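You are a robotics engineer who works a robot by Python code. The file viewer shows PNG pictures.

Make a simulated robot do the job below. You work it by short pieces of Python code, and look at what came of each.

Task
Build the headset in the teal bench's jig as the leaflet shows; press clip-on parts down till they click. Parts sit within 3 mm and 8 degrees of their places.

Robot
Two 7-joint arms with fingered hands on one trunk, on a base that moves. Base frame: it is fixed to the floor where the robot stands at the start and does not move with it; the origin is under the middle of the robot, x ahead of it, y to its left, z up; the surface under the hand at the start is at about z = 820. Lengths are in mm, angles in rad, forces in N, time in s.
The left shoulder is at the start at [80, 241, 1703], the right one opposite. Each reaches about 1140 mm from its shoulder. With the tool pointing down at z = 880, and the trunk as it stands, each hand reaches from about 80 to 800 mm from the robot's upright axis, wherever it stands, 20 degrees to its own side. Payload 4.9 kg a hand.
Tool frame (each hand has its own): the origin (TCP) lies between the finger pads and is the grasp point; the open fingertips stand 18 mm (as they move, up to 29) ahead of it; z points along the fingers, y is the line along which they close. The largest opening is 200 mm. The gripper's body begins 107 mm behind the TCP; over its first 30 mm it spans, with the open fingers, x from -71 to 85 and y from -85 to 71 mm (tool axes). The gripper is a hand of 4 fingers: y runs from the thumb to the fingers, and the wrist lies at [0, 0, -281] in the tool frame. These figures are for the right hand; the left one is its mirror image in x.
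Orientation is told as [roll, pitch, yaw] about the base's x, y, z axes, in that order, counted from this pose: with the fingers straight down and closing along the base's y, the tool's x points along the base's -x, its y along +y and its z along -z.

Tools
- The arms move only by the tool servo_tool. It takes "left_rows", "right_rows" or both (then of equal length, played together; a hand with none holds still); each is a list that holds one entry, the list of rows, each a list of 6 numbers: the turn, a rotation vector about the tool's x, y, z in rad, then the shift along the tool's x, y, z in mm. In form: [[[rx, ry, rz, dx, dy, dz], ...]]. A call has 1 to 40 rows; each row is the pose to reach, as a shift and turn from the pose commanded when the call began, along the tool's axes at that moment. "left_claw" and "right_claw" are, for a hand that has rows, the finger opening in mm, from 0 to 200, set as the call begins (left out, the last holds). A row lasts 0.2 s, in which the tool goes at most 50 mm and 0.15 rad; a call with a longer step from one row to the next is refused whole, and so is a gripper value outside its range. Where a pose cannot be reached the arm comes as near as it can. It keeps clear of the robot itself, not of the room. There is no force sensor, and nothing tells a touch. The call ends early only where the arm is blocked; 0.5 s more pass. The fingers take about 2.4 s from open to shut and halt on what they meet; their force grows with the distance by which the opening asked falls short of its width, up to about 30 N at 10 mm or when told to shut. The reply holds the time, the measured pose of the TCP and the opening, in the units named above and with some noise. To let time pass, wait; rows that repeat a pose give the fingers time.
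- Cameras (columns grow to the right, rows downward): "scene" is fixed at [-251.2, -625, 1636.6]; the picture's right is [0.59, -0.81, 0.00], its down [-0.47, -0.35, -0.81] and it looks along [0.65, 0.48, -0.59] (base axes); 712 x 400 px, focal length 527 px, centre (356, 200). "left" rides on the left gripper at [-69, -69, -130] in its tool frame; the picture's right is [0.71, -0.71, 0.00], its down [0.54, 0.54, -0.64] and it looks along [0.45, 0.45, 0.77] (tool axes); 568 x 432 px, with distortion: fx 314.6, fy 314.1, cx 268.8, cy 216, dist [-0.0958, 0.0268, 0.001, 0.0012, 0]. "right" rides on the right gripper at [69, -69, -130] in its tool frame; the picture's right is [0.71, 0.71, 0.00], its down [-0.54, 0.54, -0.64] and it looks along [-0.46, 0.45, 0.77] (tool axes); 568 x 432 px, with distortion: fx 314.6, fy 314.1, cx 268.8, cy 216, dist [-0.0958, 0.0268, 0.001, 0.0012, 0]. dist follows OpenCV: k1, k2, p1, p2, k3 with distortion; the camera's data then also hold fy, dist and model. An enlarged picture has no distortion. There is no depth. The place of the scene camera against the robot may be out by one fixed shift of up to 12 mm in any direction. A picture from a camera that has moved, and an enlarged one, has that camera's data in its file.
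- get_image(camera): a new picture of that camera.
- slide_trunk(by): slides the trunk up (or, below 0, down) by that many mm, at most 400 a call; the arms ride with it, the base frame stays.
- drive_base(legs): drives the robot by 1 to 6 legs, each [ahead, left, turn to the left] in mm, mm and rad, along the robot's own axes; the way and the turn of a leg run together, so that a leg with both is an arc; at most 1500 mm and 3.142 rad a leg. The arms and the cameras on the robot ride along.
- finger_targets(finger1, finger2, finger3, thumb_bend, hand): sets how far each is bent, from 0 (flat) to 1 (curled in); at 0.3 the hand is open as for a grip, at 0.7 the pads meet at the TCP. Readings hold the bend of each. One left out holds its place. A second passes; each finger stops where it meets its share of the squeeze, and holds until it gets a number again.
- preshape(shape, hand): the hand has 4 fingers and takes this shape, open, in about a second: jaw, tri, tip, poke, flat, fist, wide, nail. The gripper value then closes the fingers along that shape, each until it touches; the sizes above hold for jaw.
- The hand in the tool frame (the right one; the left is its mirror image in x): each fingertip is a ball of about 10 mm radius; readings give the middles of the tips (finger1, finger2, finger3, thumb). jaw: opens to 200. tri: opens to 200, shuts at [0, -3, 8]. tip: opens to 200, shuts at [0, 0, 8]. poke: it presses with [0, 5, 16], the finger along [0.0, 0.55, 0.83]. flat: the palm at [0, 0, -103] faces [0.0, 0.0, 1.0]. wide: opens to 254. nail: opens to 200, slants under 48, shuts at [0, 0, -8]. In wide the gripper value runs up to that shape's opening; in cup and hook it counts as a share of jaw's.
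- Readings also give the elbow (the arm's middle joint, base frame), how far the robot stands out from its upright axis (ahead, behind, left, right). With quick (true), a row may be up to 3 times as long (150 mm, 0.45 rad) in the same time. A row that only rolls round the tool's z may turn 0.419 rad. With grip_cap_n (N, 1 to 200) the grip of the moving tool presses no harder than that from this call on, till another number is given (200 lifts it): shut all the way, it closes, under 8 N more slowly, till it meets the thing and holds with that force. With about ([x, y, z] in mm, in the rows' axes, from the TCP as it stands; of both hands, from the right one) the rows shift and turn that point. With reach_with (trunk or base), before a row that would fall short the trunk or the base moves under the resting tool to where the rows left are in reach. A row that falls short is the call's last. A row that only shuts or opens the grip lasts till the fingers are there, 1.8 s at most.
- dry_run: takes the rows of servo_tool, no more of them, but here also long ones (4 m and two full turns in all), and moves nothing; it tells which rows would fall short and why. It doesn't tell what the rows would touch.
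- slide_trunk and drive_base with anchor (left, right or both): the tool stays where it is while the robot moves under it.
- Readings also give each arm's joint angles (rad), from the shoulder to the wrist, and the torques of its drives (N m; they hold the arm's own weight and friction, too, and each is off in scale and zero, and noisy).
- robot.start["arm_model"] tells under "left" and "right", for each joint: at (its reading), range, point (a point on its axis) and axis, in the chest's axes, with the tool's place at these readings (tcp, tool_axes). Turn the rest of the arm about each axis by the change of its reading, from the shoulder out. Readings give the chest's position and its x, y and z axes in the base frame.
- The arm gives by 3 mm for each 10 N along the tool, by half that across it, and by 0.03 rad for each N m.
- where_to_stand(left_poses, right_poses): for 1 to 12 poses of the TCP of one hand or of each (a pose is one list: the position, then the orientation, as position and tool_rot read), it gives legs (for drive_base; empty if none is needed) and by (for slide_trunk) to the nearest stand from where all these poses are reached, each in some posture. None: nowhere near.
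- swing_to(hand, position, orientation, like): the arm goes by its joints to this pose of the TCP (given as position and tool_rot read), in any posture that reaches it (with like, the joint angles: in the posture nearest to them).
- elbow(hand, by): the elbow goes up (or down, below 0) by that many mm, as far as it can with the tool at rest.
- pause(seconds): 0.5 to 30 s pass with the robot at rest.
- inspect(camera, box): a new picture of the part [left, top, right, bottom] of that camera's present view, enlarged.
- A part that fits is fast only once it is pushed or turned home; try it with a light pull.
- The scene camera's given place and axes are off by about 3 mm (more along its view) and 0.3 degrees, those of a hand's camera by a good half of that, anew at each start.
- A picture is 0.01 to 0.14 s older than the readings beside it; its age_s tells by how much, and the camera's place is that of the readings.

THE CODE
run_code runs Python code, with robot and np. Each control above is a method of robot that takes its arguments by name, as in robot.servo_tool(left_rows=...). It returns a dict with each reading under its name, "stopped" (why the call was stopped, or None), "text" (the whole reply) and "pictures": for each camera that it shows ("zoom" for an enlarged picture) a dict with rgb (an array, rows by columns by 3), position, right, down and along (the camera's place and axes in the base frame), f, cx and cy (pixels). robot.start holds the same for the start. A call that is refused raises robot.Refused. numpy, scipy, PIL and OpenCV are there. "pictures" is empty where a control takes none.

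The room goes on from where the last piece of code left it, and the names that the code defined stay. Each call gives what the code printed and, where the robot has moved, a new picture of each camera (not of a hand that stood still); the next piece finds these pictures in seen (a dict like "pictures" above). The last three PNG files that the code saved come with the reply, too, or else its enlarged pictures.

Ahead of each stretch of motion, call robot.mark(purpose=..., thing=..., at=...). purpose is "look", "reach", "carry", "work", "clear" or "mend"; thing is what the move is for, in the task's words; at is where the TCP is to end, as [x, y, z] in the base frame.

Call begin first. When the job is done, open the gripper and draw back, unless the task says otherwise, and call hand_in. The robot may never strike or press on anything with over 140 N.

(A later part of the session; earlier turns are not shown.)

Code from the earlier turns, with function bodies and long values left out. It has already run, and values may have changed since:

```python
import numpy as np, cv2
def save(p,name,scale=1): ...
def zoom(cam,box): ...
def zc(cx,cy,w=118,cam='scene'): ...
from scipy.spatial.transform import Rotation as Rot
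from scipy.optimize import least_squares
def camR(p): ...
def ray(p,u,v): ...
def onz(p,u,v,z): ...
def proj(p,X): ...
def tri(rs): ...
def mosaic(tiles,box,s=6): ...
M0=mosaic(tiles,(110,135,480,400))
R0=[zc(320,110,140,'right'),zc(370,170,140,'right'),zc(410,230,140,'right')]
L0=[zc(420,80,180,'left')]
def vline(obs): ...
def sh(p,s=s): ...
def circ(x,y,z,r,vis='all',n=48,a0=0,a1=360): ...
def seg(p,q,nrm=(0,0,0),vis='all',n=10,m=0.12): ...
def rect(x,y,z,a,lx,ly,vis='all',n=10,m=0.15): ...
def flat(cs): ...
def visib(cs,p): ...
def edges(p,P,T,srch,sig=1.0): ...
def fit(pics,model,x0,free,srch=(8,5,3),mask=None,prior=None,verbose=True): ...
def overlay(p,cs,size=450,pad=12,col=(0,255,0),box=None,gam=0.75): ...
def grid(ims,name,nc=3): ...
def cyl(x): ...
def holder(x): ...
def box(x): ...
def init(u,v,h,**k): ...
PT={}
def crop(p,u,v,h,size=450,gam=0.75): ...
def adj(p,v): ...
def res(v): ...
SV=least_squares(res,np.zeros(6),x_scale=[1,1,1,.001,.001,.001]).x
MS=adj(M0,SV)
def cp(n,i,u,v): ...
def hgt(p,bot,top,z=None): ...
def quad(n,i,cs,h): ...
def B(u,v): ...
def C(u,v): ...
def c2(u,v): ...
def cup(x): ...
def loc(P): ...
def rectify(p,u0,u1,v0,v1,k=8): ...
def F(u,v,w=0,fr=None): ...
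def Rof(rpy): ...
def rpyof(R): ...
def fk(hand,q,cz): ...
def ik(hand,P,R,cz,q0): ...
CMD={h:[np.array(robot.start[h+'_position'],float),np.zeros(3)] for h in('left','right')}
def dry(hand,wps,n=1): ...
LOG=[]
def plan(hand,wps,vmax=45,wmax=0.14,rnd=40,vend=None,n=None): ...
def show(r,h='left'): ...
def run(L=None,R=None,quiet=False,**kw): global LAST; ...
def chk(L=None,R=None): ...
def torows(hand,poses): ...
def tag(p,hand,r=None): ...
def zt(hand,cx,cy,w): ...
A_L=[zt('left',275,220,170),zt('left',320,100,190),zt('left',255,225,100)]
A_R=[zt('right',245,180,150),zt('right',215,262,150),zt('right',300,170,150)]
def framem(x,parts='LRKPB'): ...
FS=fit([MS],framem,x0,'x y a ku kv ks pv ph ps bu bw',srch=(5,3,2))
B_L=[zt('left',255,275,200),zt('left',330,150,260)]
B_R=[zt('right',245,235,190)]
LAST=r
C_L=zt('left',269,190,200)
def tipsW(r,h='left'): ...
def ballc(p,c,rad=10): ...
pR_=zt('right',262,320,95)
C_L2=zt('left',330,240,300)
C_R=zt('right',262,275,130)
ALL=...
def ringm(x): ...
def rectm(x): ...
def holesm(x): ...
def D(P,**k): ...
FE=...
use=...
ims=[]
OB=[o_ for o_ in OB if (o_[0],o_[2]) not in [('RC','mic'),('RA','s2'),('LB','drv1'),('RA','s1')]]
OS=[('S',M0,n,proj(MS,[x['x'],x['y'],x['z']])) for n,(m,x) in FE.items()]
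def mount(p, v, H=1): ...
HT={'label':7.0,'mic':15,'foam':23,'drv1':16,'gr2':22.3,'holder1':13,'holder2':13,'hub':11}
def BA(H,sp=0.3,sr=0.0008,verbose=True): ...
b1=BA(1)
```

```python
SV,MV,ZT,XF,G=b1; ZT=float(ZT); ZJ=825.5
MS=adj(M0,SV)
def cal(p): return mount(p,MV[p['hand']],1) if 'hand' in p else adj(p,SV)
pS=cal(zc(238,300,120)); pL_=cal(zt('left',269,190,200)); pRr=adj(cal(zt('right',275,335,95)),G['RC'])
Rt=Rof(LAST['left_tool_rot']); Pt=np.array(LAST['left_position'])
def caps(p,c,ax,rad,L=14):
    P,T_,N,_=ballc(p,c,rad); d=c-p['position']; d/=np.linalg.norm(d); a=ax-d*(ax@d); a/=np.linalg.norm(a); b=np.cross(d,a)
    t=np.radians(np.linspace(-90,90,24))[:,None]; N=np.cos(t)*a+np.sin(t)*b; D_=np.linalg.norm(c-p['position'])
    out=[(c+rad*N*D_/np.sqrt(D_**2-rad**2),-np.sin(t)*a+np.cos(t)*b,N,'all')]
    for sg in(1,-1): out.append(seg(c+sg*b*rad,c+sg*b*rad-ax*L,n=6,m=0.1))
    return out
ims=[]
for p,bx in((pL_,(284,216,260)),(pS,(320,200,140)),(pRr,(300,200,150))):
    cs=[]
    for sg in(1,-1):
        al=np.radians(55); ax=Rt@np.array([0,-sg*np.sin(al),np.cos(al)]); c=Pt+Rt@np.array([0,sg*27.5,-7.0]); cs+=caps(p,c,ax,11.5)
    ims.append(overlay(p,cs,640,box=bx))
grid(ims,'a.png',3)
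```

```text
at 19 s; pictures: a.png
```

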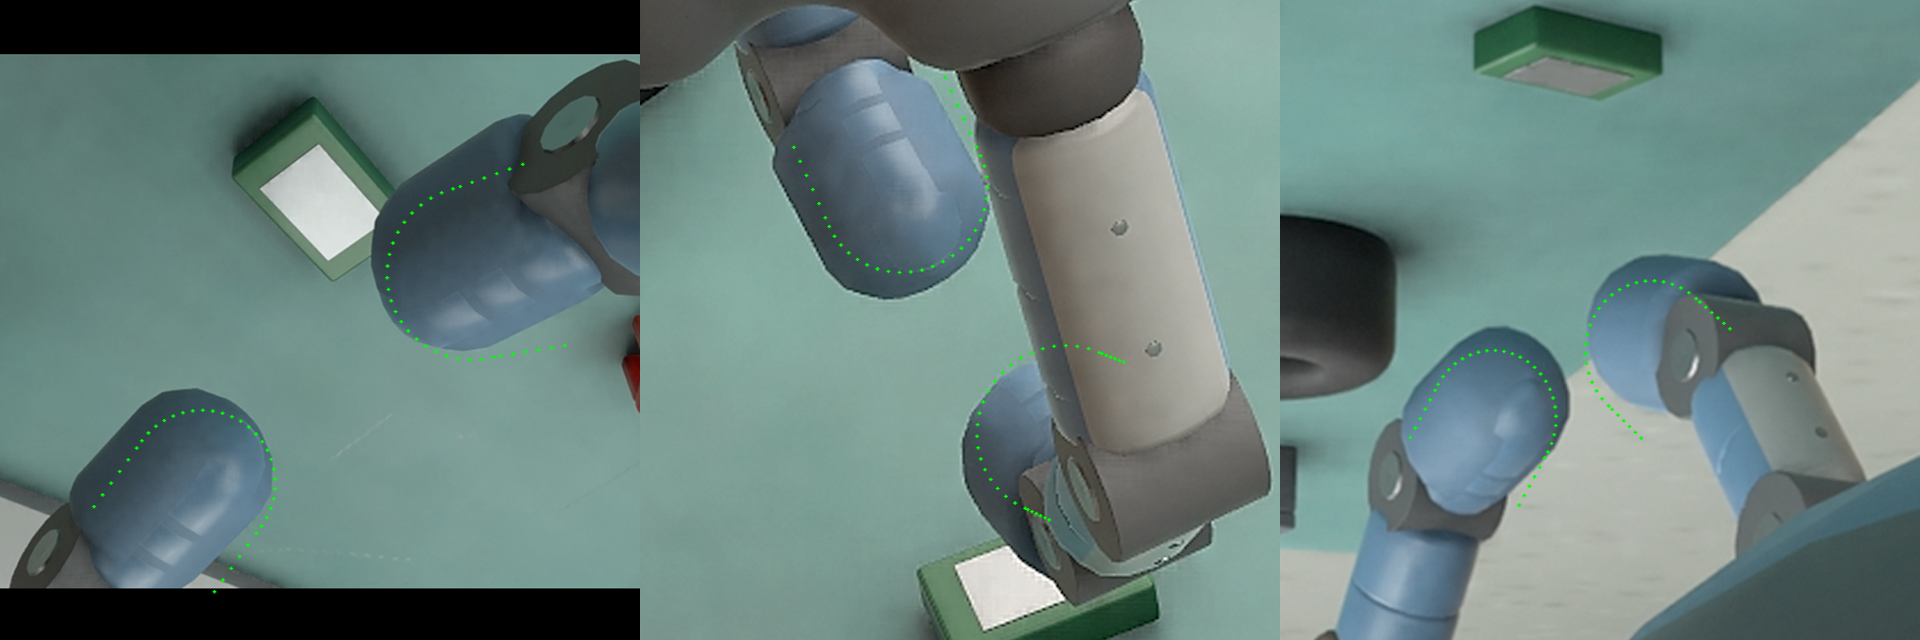

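```python
def fitcaps(pics,x0,free,which,srch=(12,8,5,3)):
    x=dict(x0); free=free.split()
    def mk(p,y,w):
        cs=[]
        for sg in w:
            al=y['a']; ax=Rt@np.array([0,-sg*np.sin(al),np.cos(al)]); c=Pt+Rt@np.array([y['x'],sg*y['y']+y['yo'],y['z']]); cs+=caps(p,c,ax,y['r'],L=10)
        return cs
    for sr in srch:
        obs=[]
        for p,w in zip(pics,which):
            P,T_=flat(mk(p,x,w)); obs.append(edges(p,P,T_,sr))
        def f(v):
            y=dict(x);y.update(zip(free,v)); return np.concatenate([((proj(p,flat(mk(p,y,w))[0])-e)*n).sum(1)[ok] for p,w,(e,n,ok,b) in zip(pics,which,obs)])
        o_=least_squares(f,[x[k] for k in free],loss='cauchy',f_scale=2); x.update(zip(free,o_.x))
    print({k:round(float(v),2) for k,v in x.items()}); return x,[mk(p,x,w) for p,w in zip(pics,which)]
x,cs=fitcaps([pL_,pS,pRr],dict(x=0,y=27,yo=0,z=-4,a=1.2,r=12),'x y yo z a r',[(1,-1),(-1,),(1,-1)])
grid([overlay(p,c,640,box=bx) for p,c,bx in zip((pL_,pS,pRr),cs,((284,216,260),(320,200,140),(300,200,150)))],'a.png',3)
```

```text
{'x': -1.41, 'y': 28.12, 'yo': 0.63, 'z': -4.03, 'a': 1.3, 'r': 12.7}
at 19 s; pictures: a.png
```

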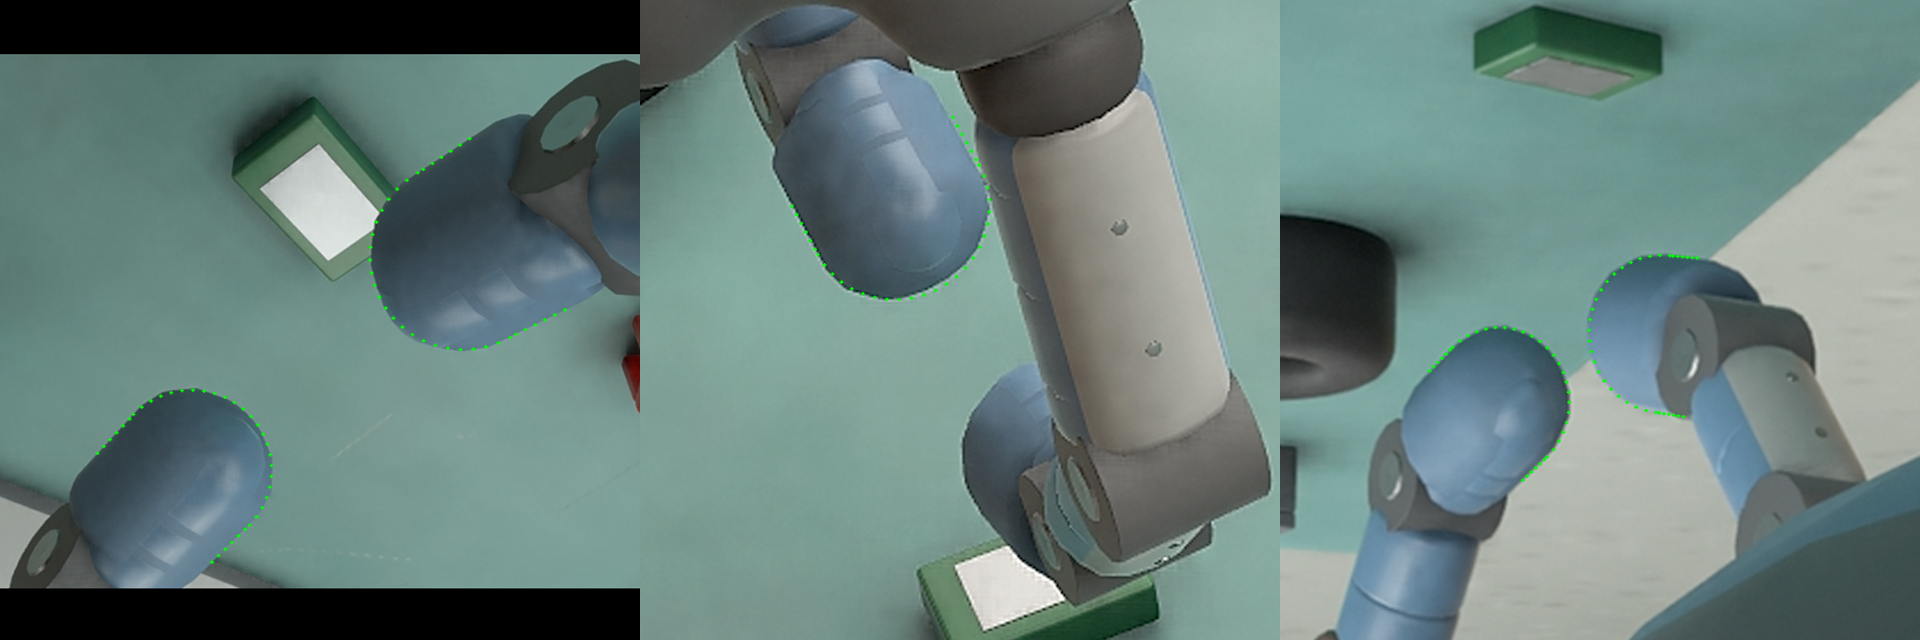

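```python
NOM={'left':np.array([-69,-69,-130.]),'right':np.array([69,-69,-130.])}
_a=np.array([69,69,130.]); 
def CT(hand):
    s_=1 if hand=='left' else -1
    al=np.array([s_*0.4541,0.4541,0.7665]); ri=np.array([0.70711,-s_*0.70711,0]); al/=np.linalg.norm(al); return np.array([ri,np.cross(al,ri),al])
def truepose(p):
    # hand pose from the (uncorrected) camera data of a picture
    R=camR(p).T@CT(p['hand']); return np.array(p['position'])-R@NOM[p['hand']],R
def now(hand='left'):
    return truepose(tag(robot.get_image(camera=hand)['pictures'][hand],hand))
def goto_true(P,yaw=None,tilt=None):
    Pn,Rn=now(); rn=rpyof(Rn); c=CMD['left']; rr=c[1].copy()
    if yaw is not None: rr[2]=yaw-((rn[2]-c[1][2]+np.pi)%(2*np.pi)-np.pi)
    return c[0]+np.array(P)-Pn,rr
Pn,Rn=now(); print(Pn,rpyof(Rn),CMD['left'])
P,rr=goto_true([182.8,-25.4,ZT+14.0],np.radians(-198))
r=run(plan('left',[(P+[0,0,20],rr),(P,rr)],vmax=20,rnd=10))
print(now()[0],r['left_fingertips'])
p1=zt('left',269,190,130)
r=run([(P,rr)],left_claw=0,grip_cap_n=5); print(r['left_fingertips'],now()[0])
p2=zt('left',269,190,130); p3=zt('right',275,310,95); p4=zc(238,315,118)
grid([crop(p1,284,216,216,640),crop(p2,284,216,216,640),crop(p3,284,216,216,640)],'a.png',3)
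```

```text
[181.58 -24.79 873.71] [0.   0.   2.79] [array([184., -25., 872.]), array([ 0.  ,  0.  , -3.48])]
left t 20.4 pos [183.2 -25.2 832.9] -cmd [-2.02  0.41  1.35] rot err mrad [ 3.44  4.15 -3.47] w 30.3 stopped None
[183.44 -24.59 833.11] [[-146.2, 0.7, -14.2], [0.0, 24.9, -7.7], [145.9, 0.3, -14.0], [-0.3, -24.9, -8.5]]
left t 22.1 pos [183.8 -25.  832.8] -cmd [-1.42  0.61  1.25] rot err mrad [ 2.49  4.45 -3.47] w 0.0 stopped None
[[-136.7, -0.1, -6.8], [0.3, 7.8, -7.8], [137.4, -0.2, -7.4], [-0.7, -6.1, -7.6]] [183.49 -24.74 833.7 ]
at 22 s; pictures: scene, left, a.png
```

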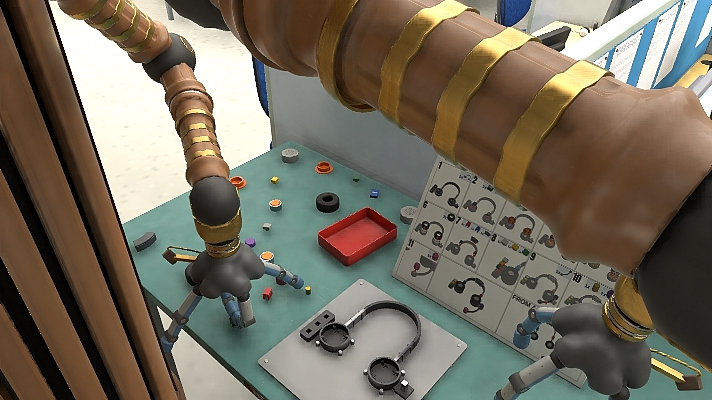

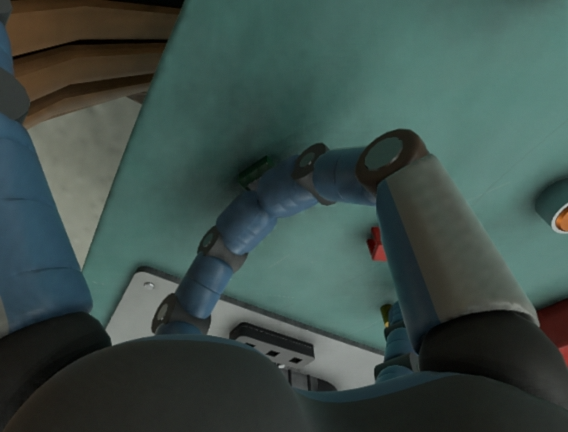

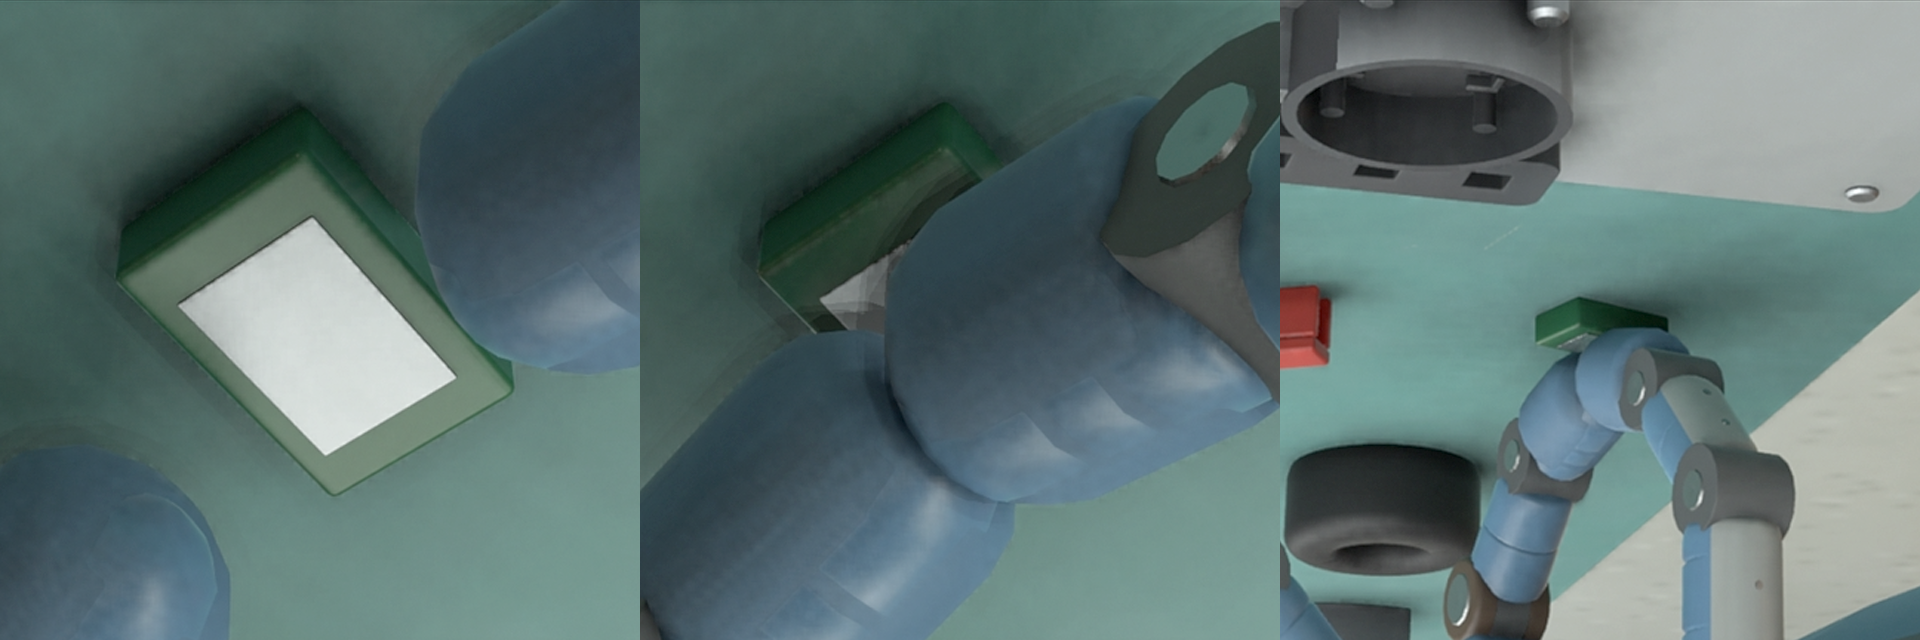

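```python
for l in LOG[-3:]: print(l['left_joint torques'],l['left_position'],l['left_bend'])
pl1=cal(p1); x=fit([pl1],rectm,dict(FE['label'][1],x=182.8,y=-25.4,z=826.8),'x y a',srch=(20,10,5,3))
x=fit([pl1],box,dict(PT['board'],x=x['x'],y=x['y'],z=ZT,a=x['a'],h=7.2),'lx ly h',srch=(8,5,3))
grid([overlay(pl1,box(x),700),crop(p4,356,200,200,700)],'a.png',2)
```

```text
[-0.91, 11.95, 4.7, 6.99, -0.28, 0.02, 0.07] [182.9, -24.6, 874.0] [0.0, 0.43, 0.0, 0.39]
[-0.9, 11.69, 4.7, 7.12, -0.25, 0.04, 0.11] [183.2, -25.2, 832.9] [0.0, 0.7, 0.0, 0.59]
[-1.21, 11.18, 4.79, 7.15, -0.2, -0.08, 0.1] [183.8, -25.0, 832.8] [0.11, 0.75, 0.11, 0.65]
{'x': 184.02, 'y': -25.3, 'a': np.float64(-25.3)} n 28 inl 1.00
{'lx': 28.95, 'ly': 19.15, 'h': 7.26} n 57 inl 0.65
at 22 s; pictures: a.png
```

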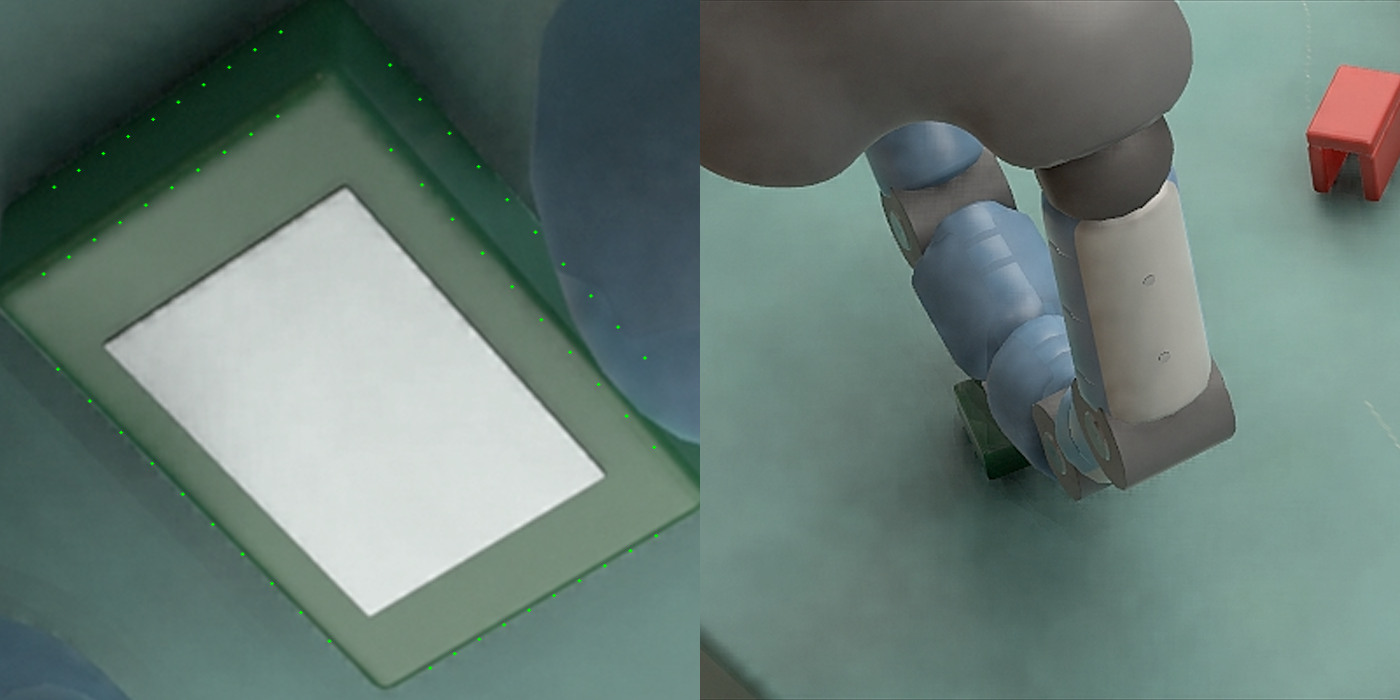

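```python
robot.mark(purpose='mend',thing='green board (step 2)',at=[183.0,-25.3,839.0])
P0,rr=CMD['left']; rr=rr.copy(); rr[2]=np.radians(-203.0)
run(plan('left',[(P0+[0,0,28],rr)]))
LAST=robot.preshape(shape='tip',hand='left')
r=run([(P0+[0,0,28],rr)],left_claw=32); print(r['left_fingertips'],now()[0])
p1=zt('left',269,190,170); p3=zt('right',275,325,95); p4=zc(238,305,118)
grid([crop(p1,284,216,216,640),crop(p4,356,200,200,640),crop(p3,284,216,216,640)],'a.png',3)
```

```text
left t 23.2 pos [182.6 -24.6 860.8] -cmd [-2.62  1.01  1.25] rot err mrad [ 2.49  3.29 -1.17] w 0.0 stopped None
left t 27.6 pos [182.5 -24.8 860.8] -cmd [-2.72  0.81  1.25] rot err mrad [ 2.49  3.29 -1.17] w 33.7 stopped None
[[-137.7, -0.6, -5.9], [0.0, 20.8, 4.6], [138.3, 0.6, -5.6], [0.3, -23.4, 6.1]] [181.87 -25.78 862.31]
at 28 s; pictures: scene, left, a.png
```

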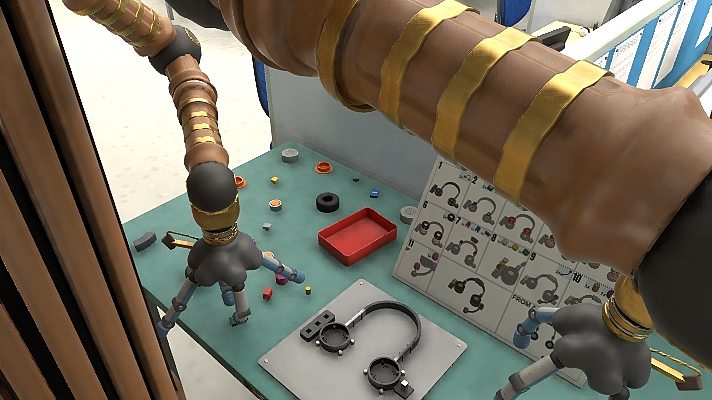

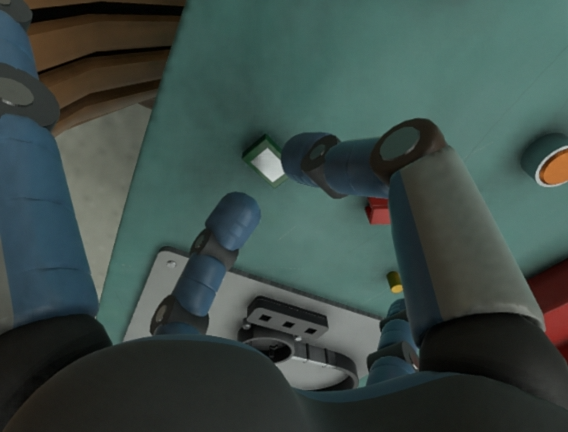

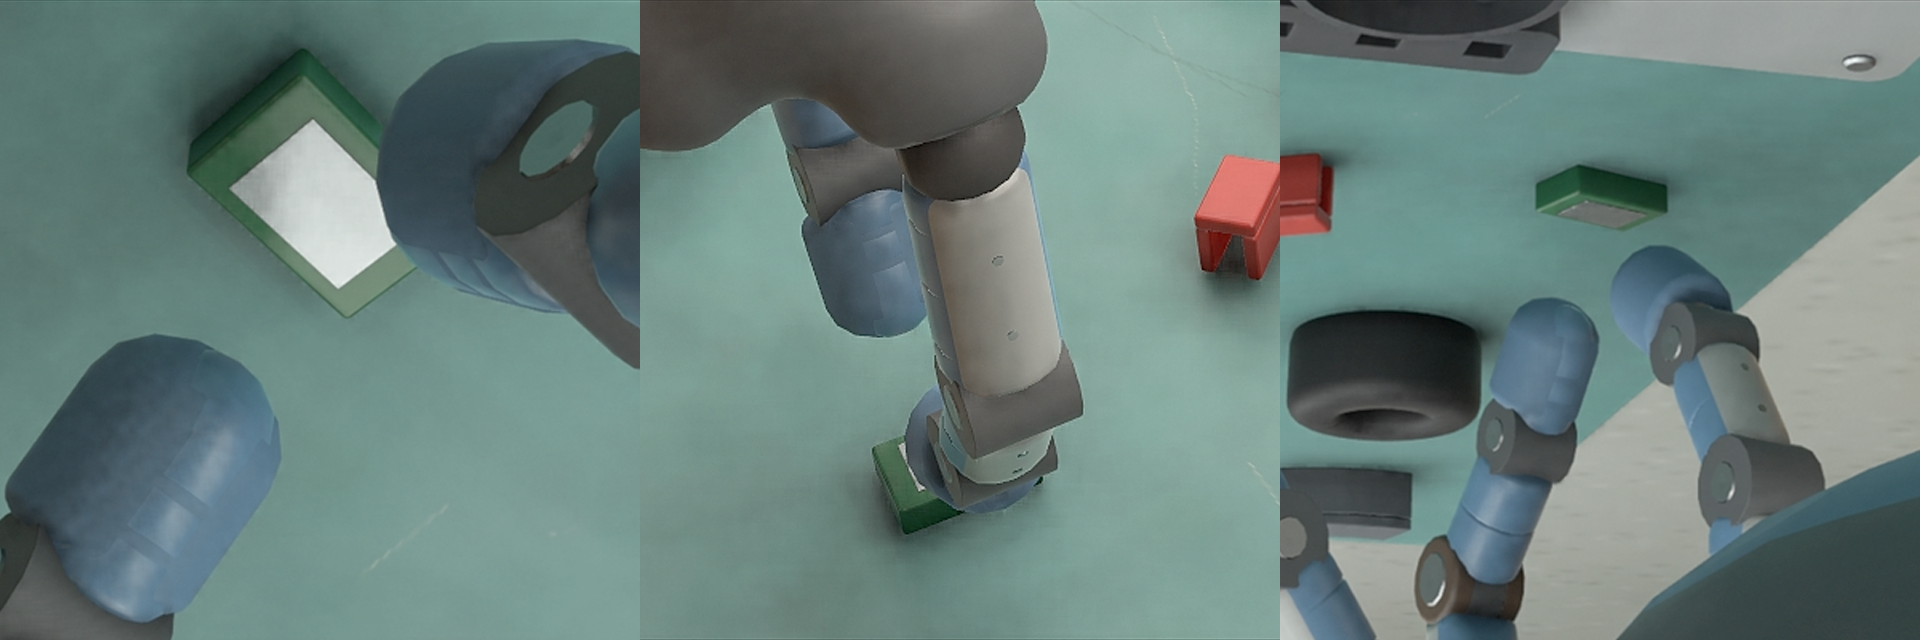

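```python
print(LAST['text'])
pL_=cal(zt('left',269,190,200)); pS=cal(zc(238,305,118)); pRr=adj(cal(zt('right',275,325,95)),G['RC'])
Pt,Rt=now()
def fitcaps(pics,x0,free,which,srch=(12,8,5,3)):
    x=dict(x0); free=free.split()
    def mk(p,y,w):
        cs=[]
        for sg in w:
            k='f' if sg>0 else 't'; al=y['a'+k]; ax=Rt@np.array([0,-sg*np.sin(al),np.cos(al)]); c=Pt+Rt@np.array([y['x'],y['y'+k],y['z'+k]]); cs+=caps(p,c,ax,y['r'],L=8)
        return cs
    for sr in srch:
        obs=[]
        for p,w in zip(pics,which):
            P,T_=flat(mk(p,x,w)); obs.append(edges(p,P,T_,sr))
        def f(v):
            y=dict(x);y.update(zip(free,v)); return np.concatenate([((proj(p,flat(mk(p,y,w))[0])-e)*n).sum(1)[ok] for p,w,(e,n,ok,b) in zip(pics,which,obs)])
        o_=least_squares(f,[x[k] for k in free],loss='cauchy',f_scale=2); x.update(zip(free,o_.x))
    print({k:round(float(v),2) for k,v in x.items()}); return x,[mk(p,x,w) for p,w in zip(pics,which)]
x,cs=fitcaps([pL_,pS,pRr],dict(x=0,yf=27,yt=-29,zf=5,zt=5,af=0.3,at=0.3,r=12.5),'x yf yt zf zt af at r',[(1,-1),(-1,),(1,-1)],srch=(20,12,8,5,3))
grid([overlay(p,c,640,box=bx) for p,c,bx in zip((pL_,pS,pRr),cs,((284,216,260),(320,200,140),(300,200,150)))],'a.png',3)
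```

```text
t: 27.6
left_position: [182.5, -24.8, 860.8]
left_tool_rot: [-0.001, -0.004, 2.739]
left_width: 33.7
left_shape: tip
left_bend: [0.02, 0.67, 0.02, 0.63]
left_fingertips: [[-137.7, -0.6, -5.9], [0.0, 20.8, 4.6], [138.3, 0.6, -5.6], [0.3, -23.4, 6.1]]
left_joint angles: [0.332, 0.887, -2.381, 2.15, 0.571, -1.445, 0.216]
left_joint torques: [-1.5, 11.6, 4.9, 6.79, -0.18, -0.09, 0.11]
left_elbow: [396.1, 321.9, 1228.0]
right_position: [295.6, -592.5, 949.7]
right_tool_rot: [0.187, -0.185, 0.941]
right_width: 147.9
right_shape: jaw
right_bend: [0.4, 0.4, 0.4, 0.41]
right_fingertips: [[84.7, 0.1, 7.5], [1.3, 84.6, 7.8], [-85.0, -0.2, 7.9], [0.6, -85.4, 8.3]]
right_joint angles: [1.862, 1.511, -2.281, 1.894, 1.557, -0.955, -2.553]
right_joint torques: [-0.77, 26.41, 8.38, 1.27, 0.61, -0.39, -0.29]
right_elbow: [-17.4, -679.5, 1483.1]
left joints allow a turn about the tool's z of: [3.84, -3.316]
trunk travel left (down, up): [-551.0, 289.0]
robot x, y, heading: [-1.7, -3.1, 0.0]
stands out: [494.0, 300.0, 403.0, 764.0]
chest position: [2.7, -3.9, 1533.3]
chest axes: [[1.0, 0.0, -0.002], [0.0, 1.0, 0.0025], [0.002, -0.0025, 1.0]]
{'x': -0.16, 'yf': 24.7, 'yt': -26.88, 'zf': 7.66, 'zt': 7.1, 'af': 0.89, 'at': 0.62, 'r': 12.88}
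at 28 s; pictures: a.png
```

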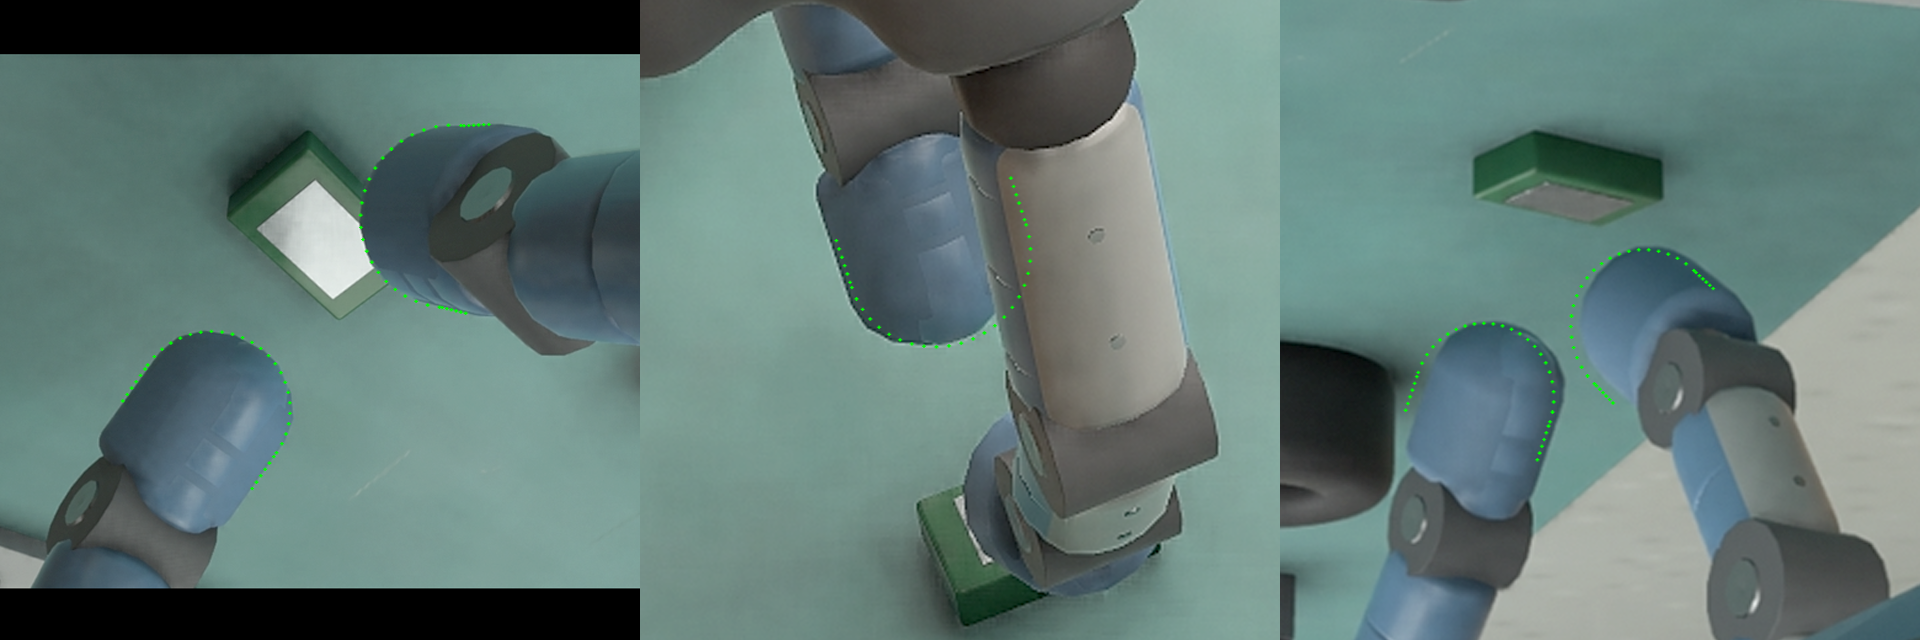

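```python
r=robot.pause(seconds=0.5); LAST=r; show(r); print(r['left_fingertips'],r['left_bend'])
pL_=cal(zt('left',269,190,200)); pS=cal(zc(238,305,118)); pRr=adj(cal(zt('right',275,325,95)),G['RC'])
Pt,Rt=now(); print(Pt,rpyof(Rt))
x,cs=fitcaps([pL_,pS,pRr],x,'x yf yt zf zt af at r',[(1,-1),(-1,),(1,-1)],srch=(20,12,8,5,3))
grid([overlay(p,c,640,box=bx) for p,c,bx in zip((pL_,pS,pRr),cs,((284,216,260),(320,200,140),(300,200,150)))],'a.png',3)
```

```text
left t 28.1 pos [182.5 -24.8 860.8] -cmd [-2.72  0.81  1.25] rot err mrad [ 2.49  3.29 -1.17] w 30.8 stopped None
[[-146.4, 0.6, -13.1], [-0.4, 24.8, 7.9], [146.0, 0.5, -13.4], [-0.1, -25.5, 7.8]] [0.0, 0.64, 0.0, 0.64]
[181.87 -25.77 862.3 ] [ 0.   -0.    2.74]
{'x': -1.21, 'yf': 30.87, 'yt': -28.79, 'zf': 11.07, 'zt': 8.84, 'af': 0.22, 'at': 0.52, 'r': 12.53}
at 28 s; pictures: scene, left, a.png
```

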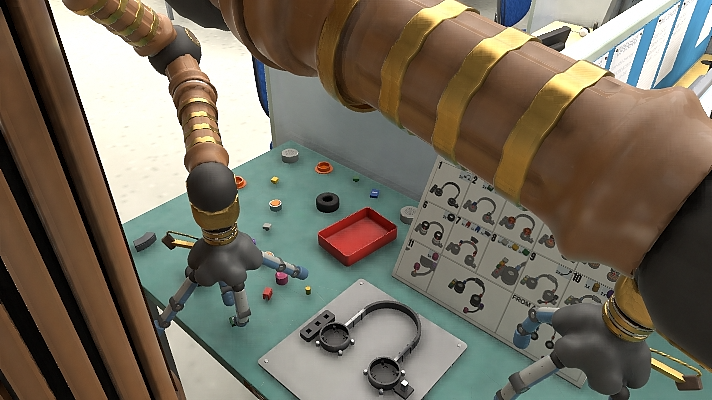

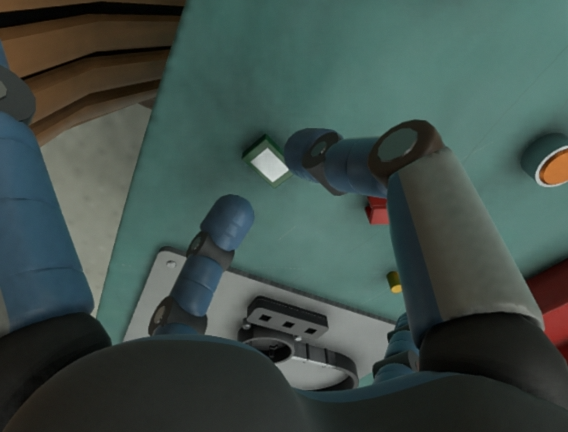

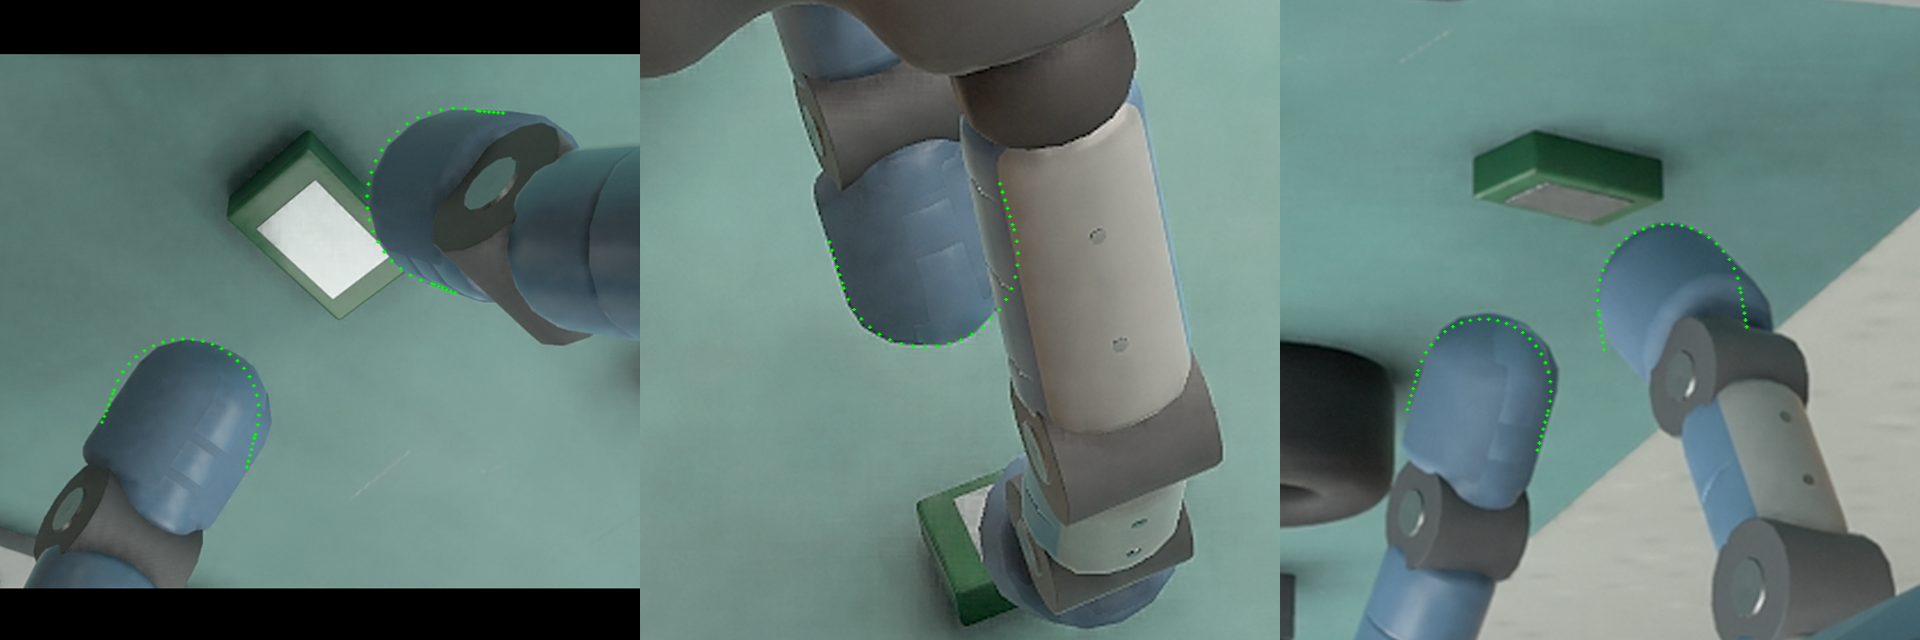

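```python
for n in FE: FE[n][1].update(zip('xyz',map(float,XF[n])))
def pnp(pics,cs,srch=(14,8,5,3),sp=1.0,sr=0.003,verbose=True,mask=None,v0=None):
    # one rigid correction (about the camera) for pictures taken from the same place
    P,T_=flat(cs); v=np.zeros(6) if v0 is None else np.array(v0)
    for s_ in srch:
        obs=[]
        for p in pics:
            q=adj(p,v); e,n,ok,b=edges(q,P,T_,s_); p.update({k:w for k,w in q.items() if k.startswith('_g')}); ok&=visib(cs,q)
            if mask is not None: ok&=mask(q,P)
            obs.append((p,e,n,ok))
        def f(v): return np.concatenate([((proj(adj(p,v),P)-e)*n).sum(1)[ok] for p,e,n,ok in obs]+[v[:3]/sp*0.7,v[3:]/sr*0.7])
        o_=least_squares(f,v,loss='cauchy',f_scale=max(0.8,s_/5),x_scale=[1,1,1,.003,.003,.003]); v=o_.x
    if verbose: print('pnp',v[:3],v[3:]*1000,'n',len(o_.fun),'inl %.2f'%(np.abs(o_.fun)<1).mean())
    return v
def handpose(q):
    # true hand pose from a corrected picture
    h=q['hand']; R=(Rot.from_rotvec(-MV[h][3:]).as_matrix()@camR(q)).T@CT(h); return np.array(q['position'])-R@(NOM[h]+MV[h][:3]),R
ps=[cal(zt('left',269,165,100)),cal(zt('left',300,315,130)),cal(zt('left',390,270,100)),cal(zt('left',175,265,100)),cal(zt('left',520,165,100))]
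cs=sum([FE[n][0](FE[n][1]) for n in('label','holes','mic','s1','drv1')],[])
v=pnp(ps,cs); qs=[adj(p,v) for p in ps]
Pt,Rt=handpose(qs[0]); print(Pt,rpyof(Rt)*1000,'reading',LAST['left_position'],LAST['left_tool_rot'],'cam',now()[0],rpyof(now()[1])*1000)
grid([overlay(q,cs,380,box=(284,216,250)) for q in qs],'a.png',5)
```

```text
pnp [-0.39  1.31 -1.43] [-0.5  -1.16 -0.8 ] n 178 inl 0.85
[181.56 -24.55 860.96] [   1.76   -3.35 2738.92] reading [182.5, -24.8, 860.8] [-0.001, -0.004, 2.739] cam [181.87 -25.77 862.3 ] [   1.76   -4.62 2739.72]
at 28 s; pictures: a.png
```

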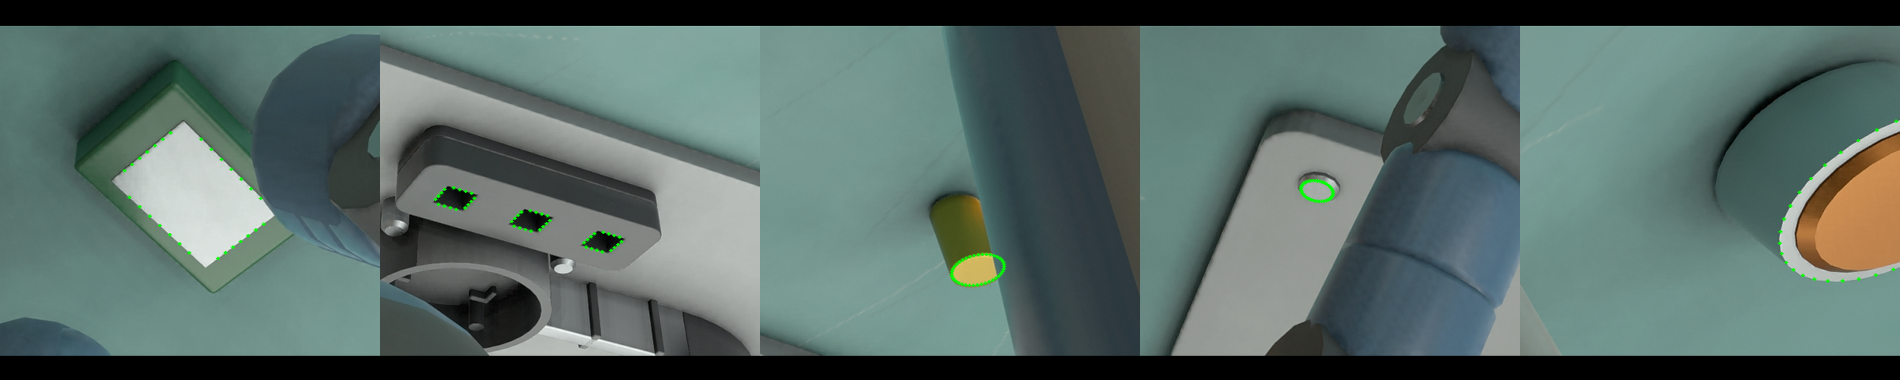

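```python
vR=pnp([pRr0:=cal(zt('right',262,290,130))],sum([FE[n][0](FE[n][1]) for n in('label','cupL','cupR','s1')],[]),srch=(8,5,3,2))
pRr=adj(cal(zt('right',275,325,95)),vR)
x,cs=fitcaps([adj(pL_,v),pS,pRr],dict(x=0,yf=29.6,yt=-29.6,zf=8,zt=8,af=0.52,at=0.52,r=12.7),'x yf yt zf zt af at r',[(1,-1),(-1,),(1,-1)],srch=(8,5,3))
grid([overlay(p,c,640,box=bx) for p,c,bx in zip((adj(pL_,v),pS,pRr),cs,((284,216,260),(320,200,140),(300,200,150)))],'a.png',3)
```

```text
pnp [ 1.29 -0.75  0.48] [ 0.31  0.62 -0.95] n 230 inl 0.95
{'x': -0.38, 'yf': 29.29, 'yt': -29.11, 'zf': 9.82, 'zt': 8.63, 'af': 0.84, 'at': 0.56, 'r': 12.73}
at 28 s; pictures: a.png
```

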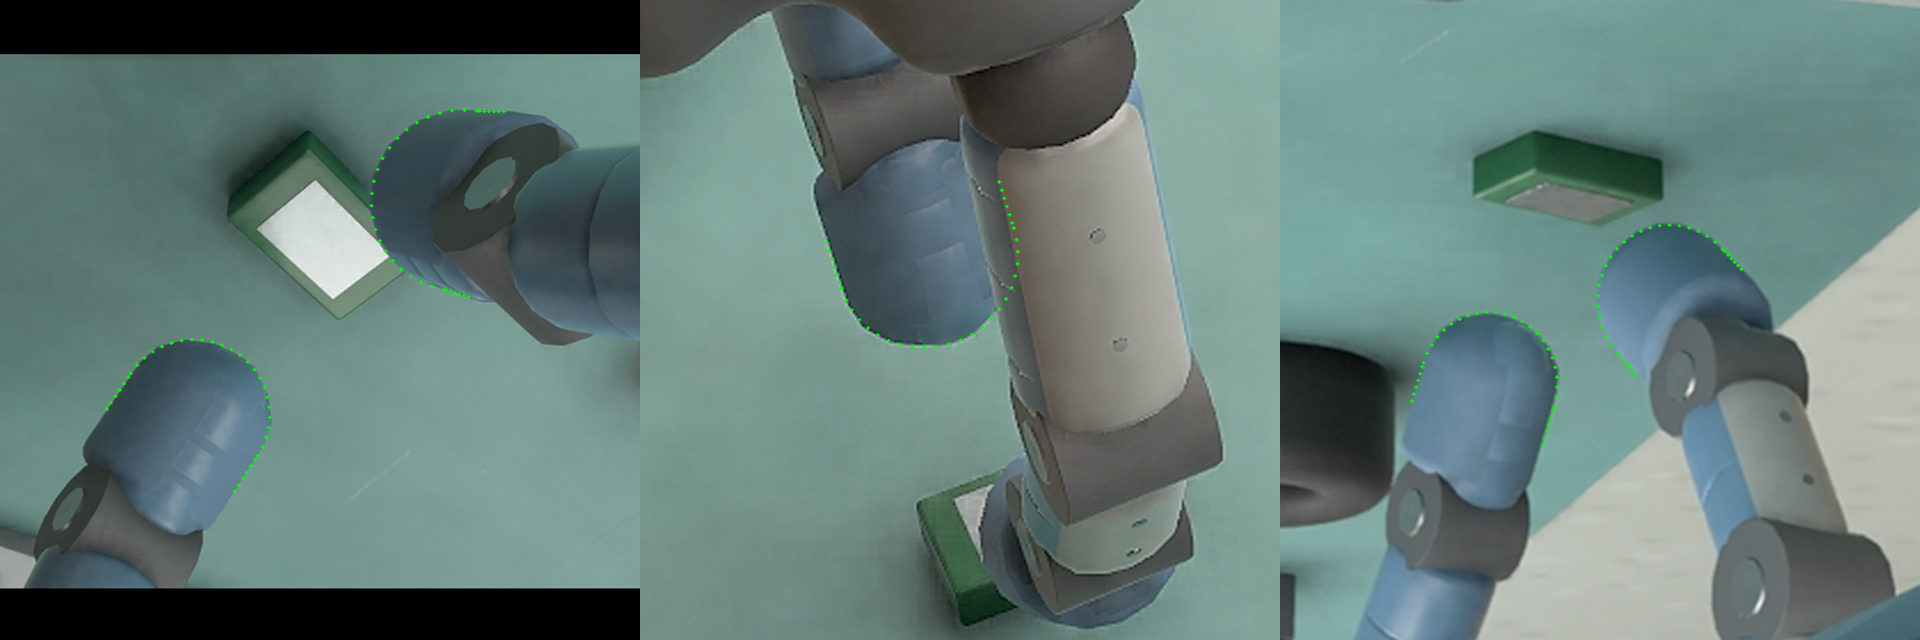

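```python
P0,rr=CMD['left']; P=P0+np.array([1.6,-1.0,-18.9])
run(plan('left',[(P,rr)],vmax=15))
p0=zt('left',269,190,130)
r=run([(P,rr)],left_claw=0,grip_cap_n=5); print(r['left_fingertips'],r['left_bend'],r['left_joint torques'])
p1=zt('left',269,190,130); p3=zt('right',275,315,95)
grid([crop(p0,284,216,216,640),crop(p1,284,216,216,640),crop(p3,284,216,140,640)],'a.png',3)
```

```text
left t 28.9 pos [184.8 -25.3 843.8] -cmd [-2.02  1.31  3.15] rot err mrad [2.73 6.44 0.83] w 30.4 stopped None
left t 30.4 pos [184.4 -25.3 844.1] -cmd [-2.42  1.31  3.45] rot err mrad [ 2.74  6.44 -2.17] w 6.3 stopped None
[[-135.1, -0.4, -3.5], [-0.8, 12.6, 6.6], [135.2, 0.4, -4.3], [0.0, -9.8, 6.5]] [0.13, 0.7, 0.13, 0.69] [-1.84, 11.53, 4.45, 6.26, -0.18, -0.01, 0.12]
at 30 s; pictures: scene, left, a.png
```

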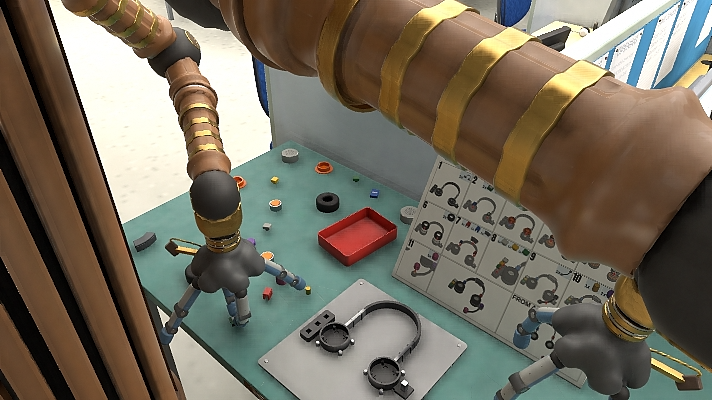

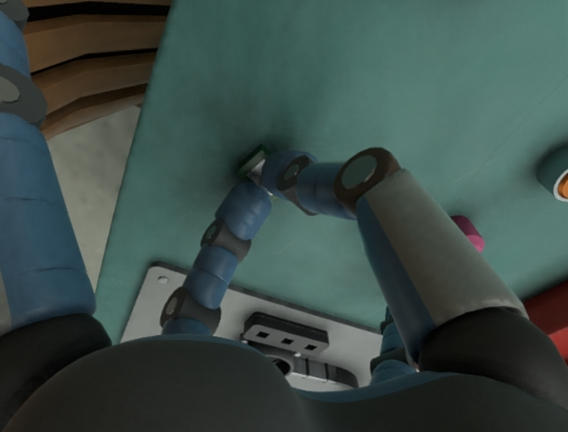

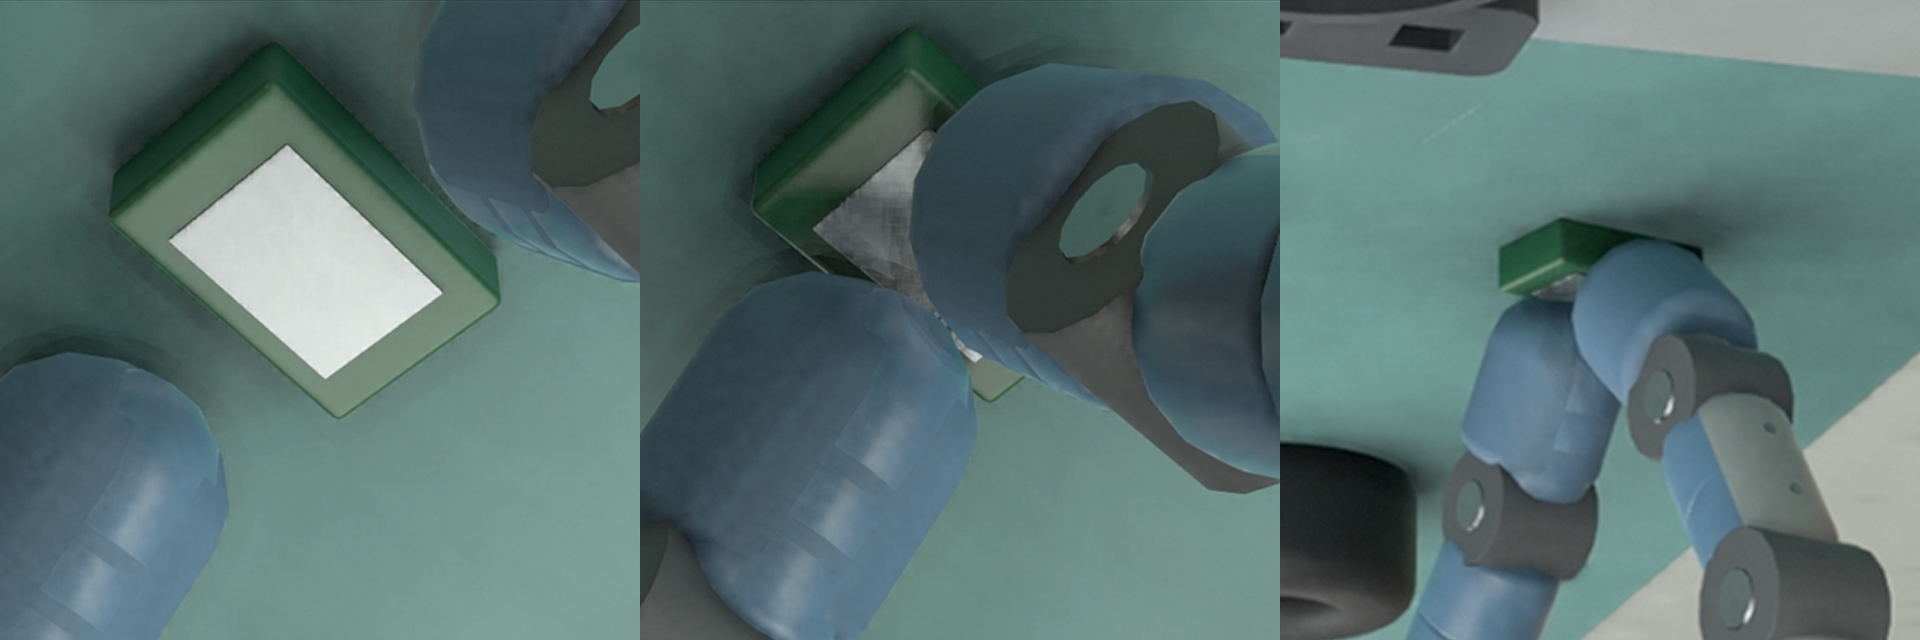

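```python
def h2(p):
    # camera place from the tool reading (steadier than the camera's own), axes from the camera data
    q=mount(p,MV[p['hand']],1); R=camR(p).T@CT(p['hand']); q['position']=p['tcp']+R@(NOM[p['hand']]+OFF[p['hand']]); return q
OFF={'left':np.array([-0.6,0.3,0.0]),'right':np.array([-0.6,0.3,-0.2])}
lab=FE['label'][1]
x=fit([h2(p0)],rectm,lab,'x y a',srch=(20,10,5,3))
x=fit([h2(p0)],rectm,x,'x y z a',srch=(5,3))
ps=[h2(zt('left',300,340,130)),h2(zt('left',160,280,100)),h2(zt('left',269,180,100))]
v=pnp(ps[:2],sum([FE[n][0](FE[n][1]) for n in('holes','s1')],[]),sp=0.5,sr=0.002); print(handpose(adj(ps[0],v))[0])
pS=cal(zc(238,312,118)); pRr=cal(zt('right',275,315,95)); pRr=adj(pRr,vR)
xb=dict(PT['board'],x=lab['x'],y=lab['y'],z=ZT,a=lab['a'],h=7.2,lx=29.6,ly=19.5)
grid([overlay(adj(ps[2],v),box(xb),640,box=(284,216,216)),overlay(pS,box(xb),640,pad=60),overlay(pRr,box(xb),640,pad=40)],'a.png',3)
```

```text
{'x': 183.26, 'y': -25.98, 'a': np.float64(-25.36)} n 28 inl 0.50
{'x': 182.76, 'y': -24.67, 'z': 829.09, 'a': np.float64(-25.34)} n 28 inl 1.00
pnp [ 0.18 -0.23 -0.48] [-0.23 -1.77 -0.23] n 93 inl 0.99
[183.88 -25.28 844.  ]
at 30 s; pictures: a.png
```

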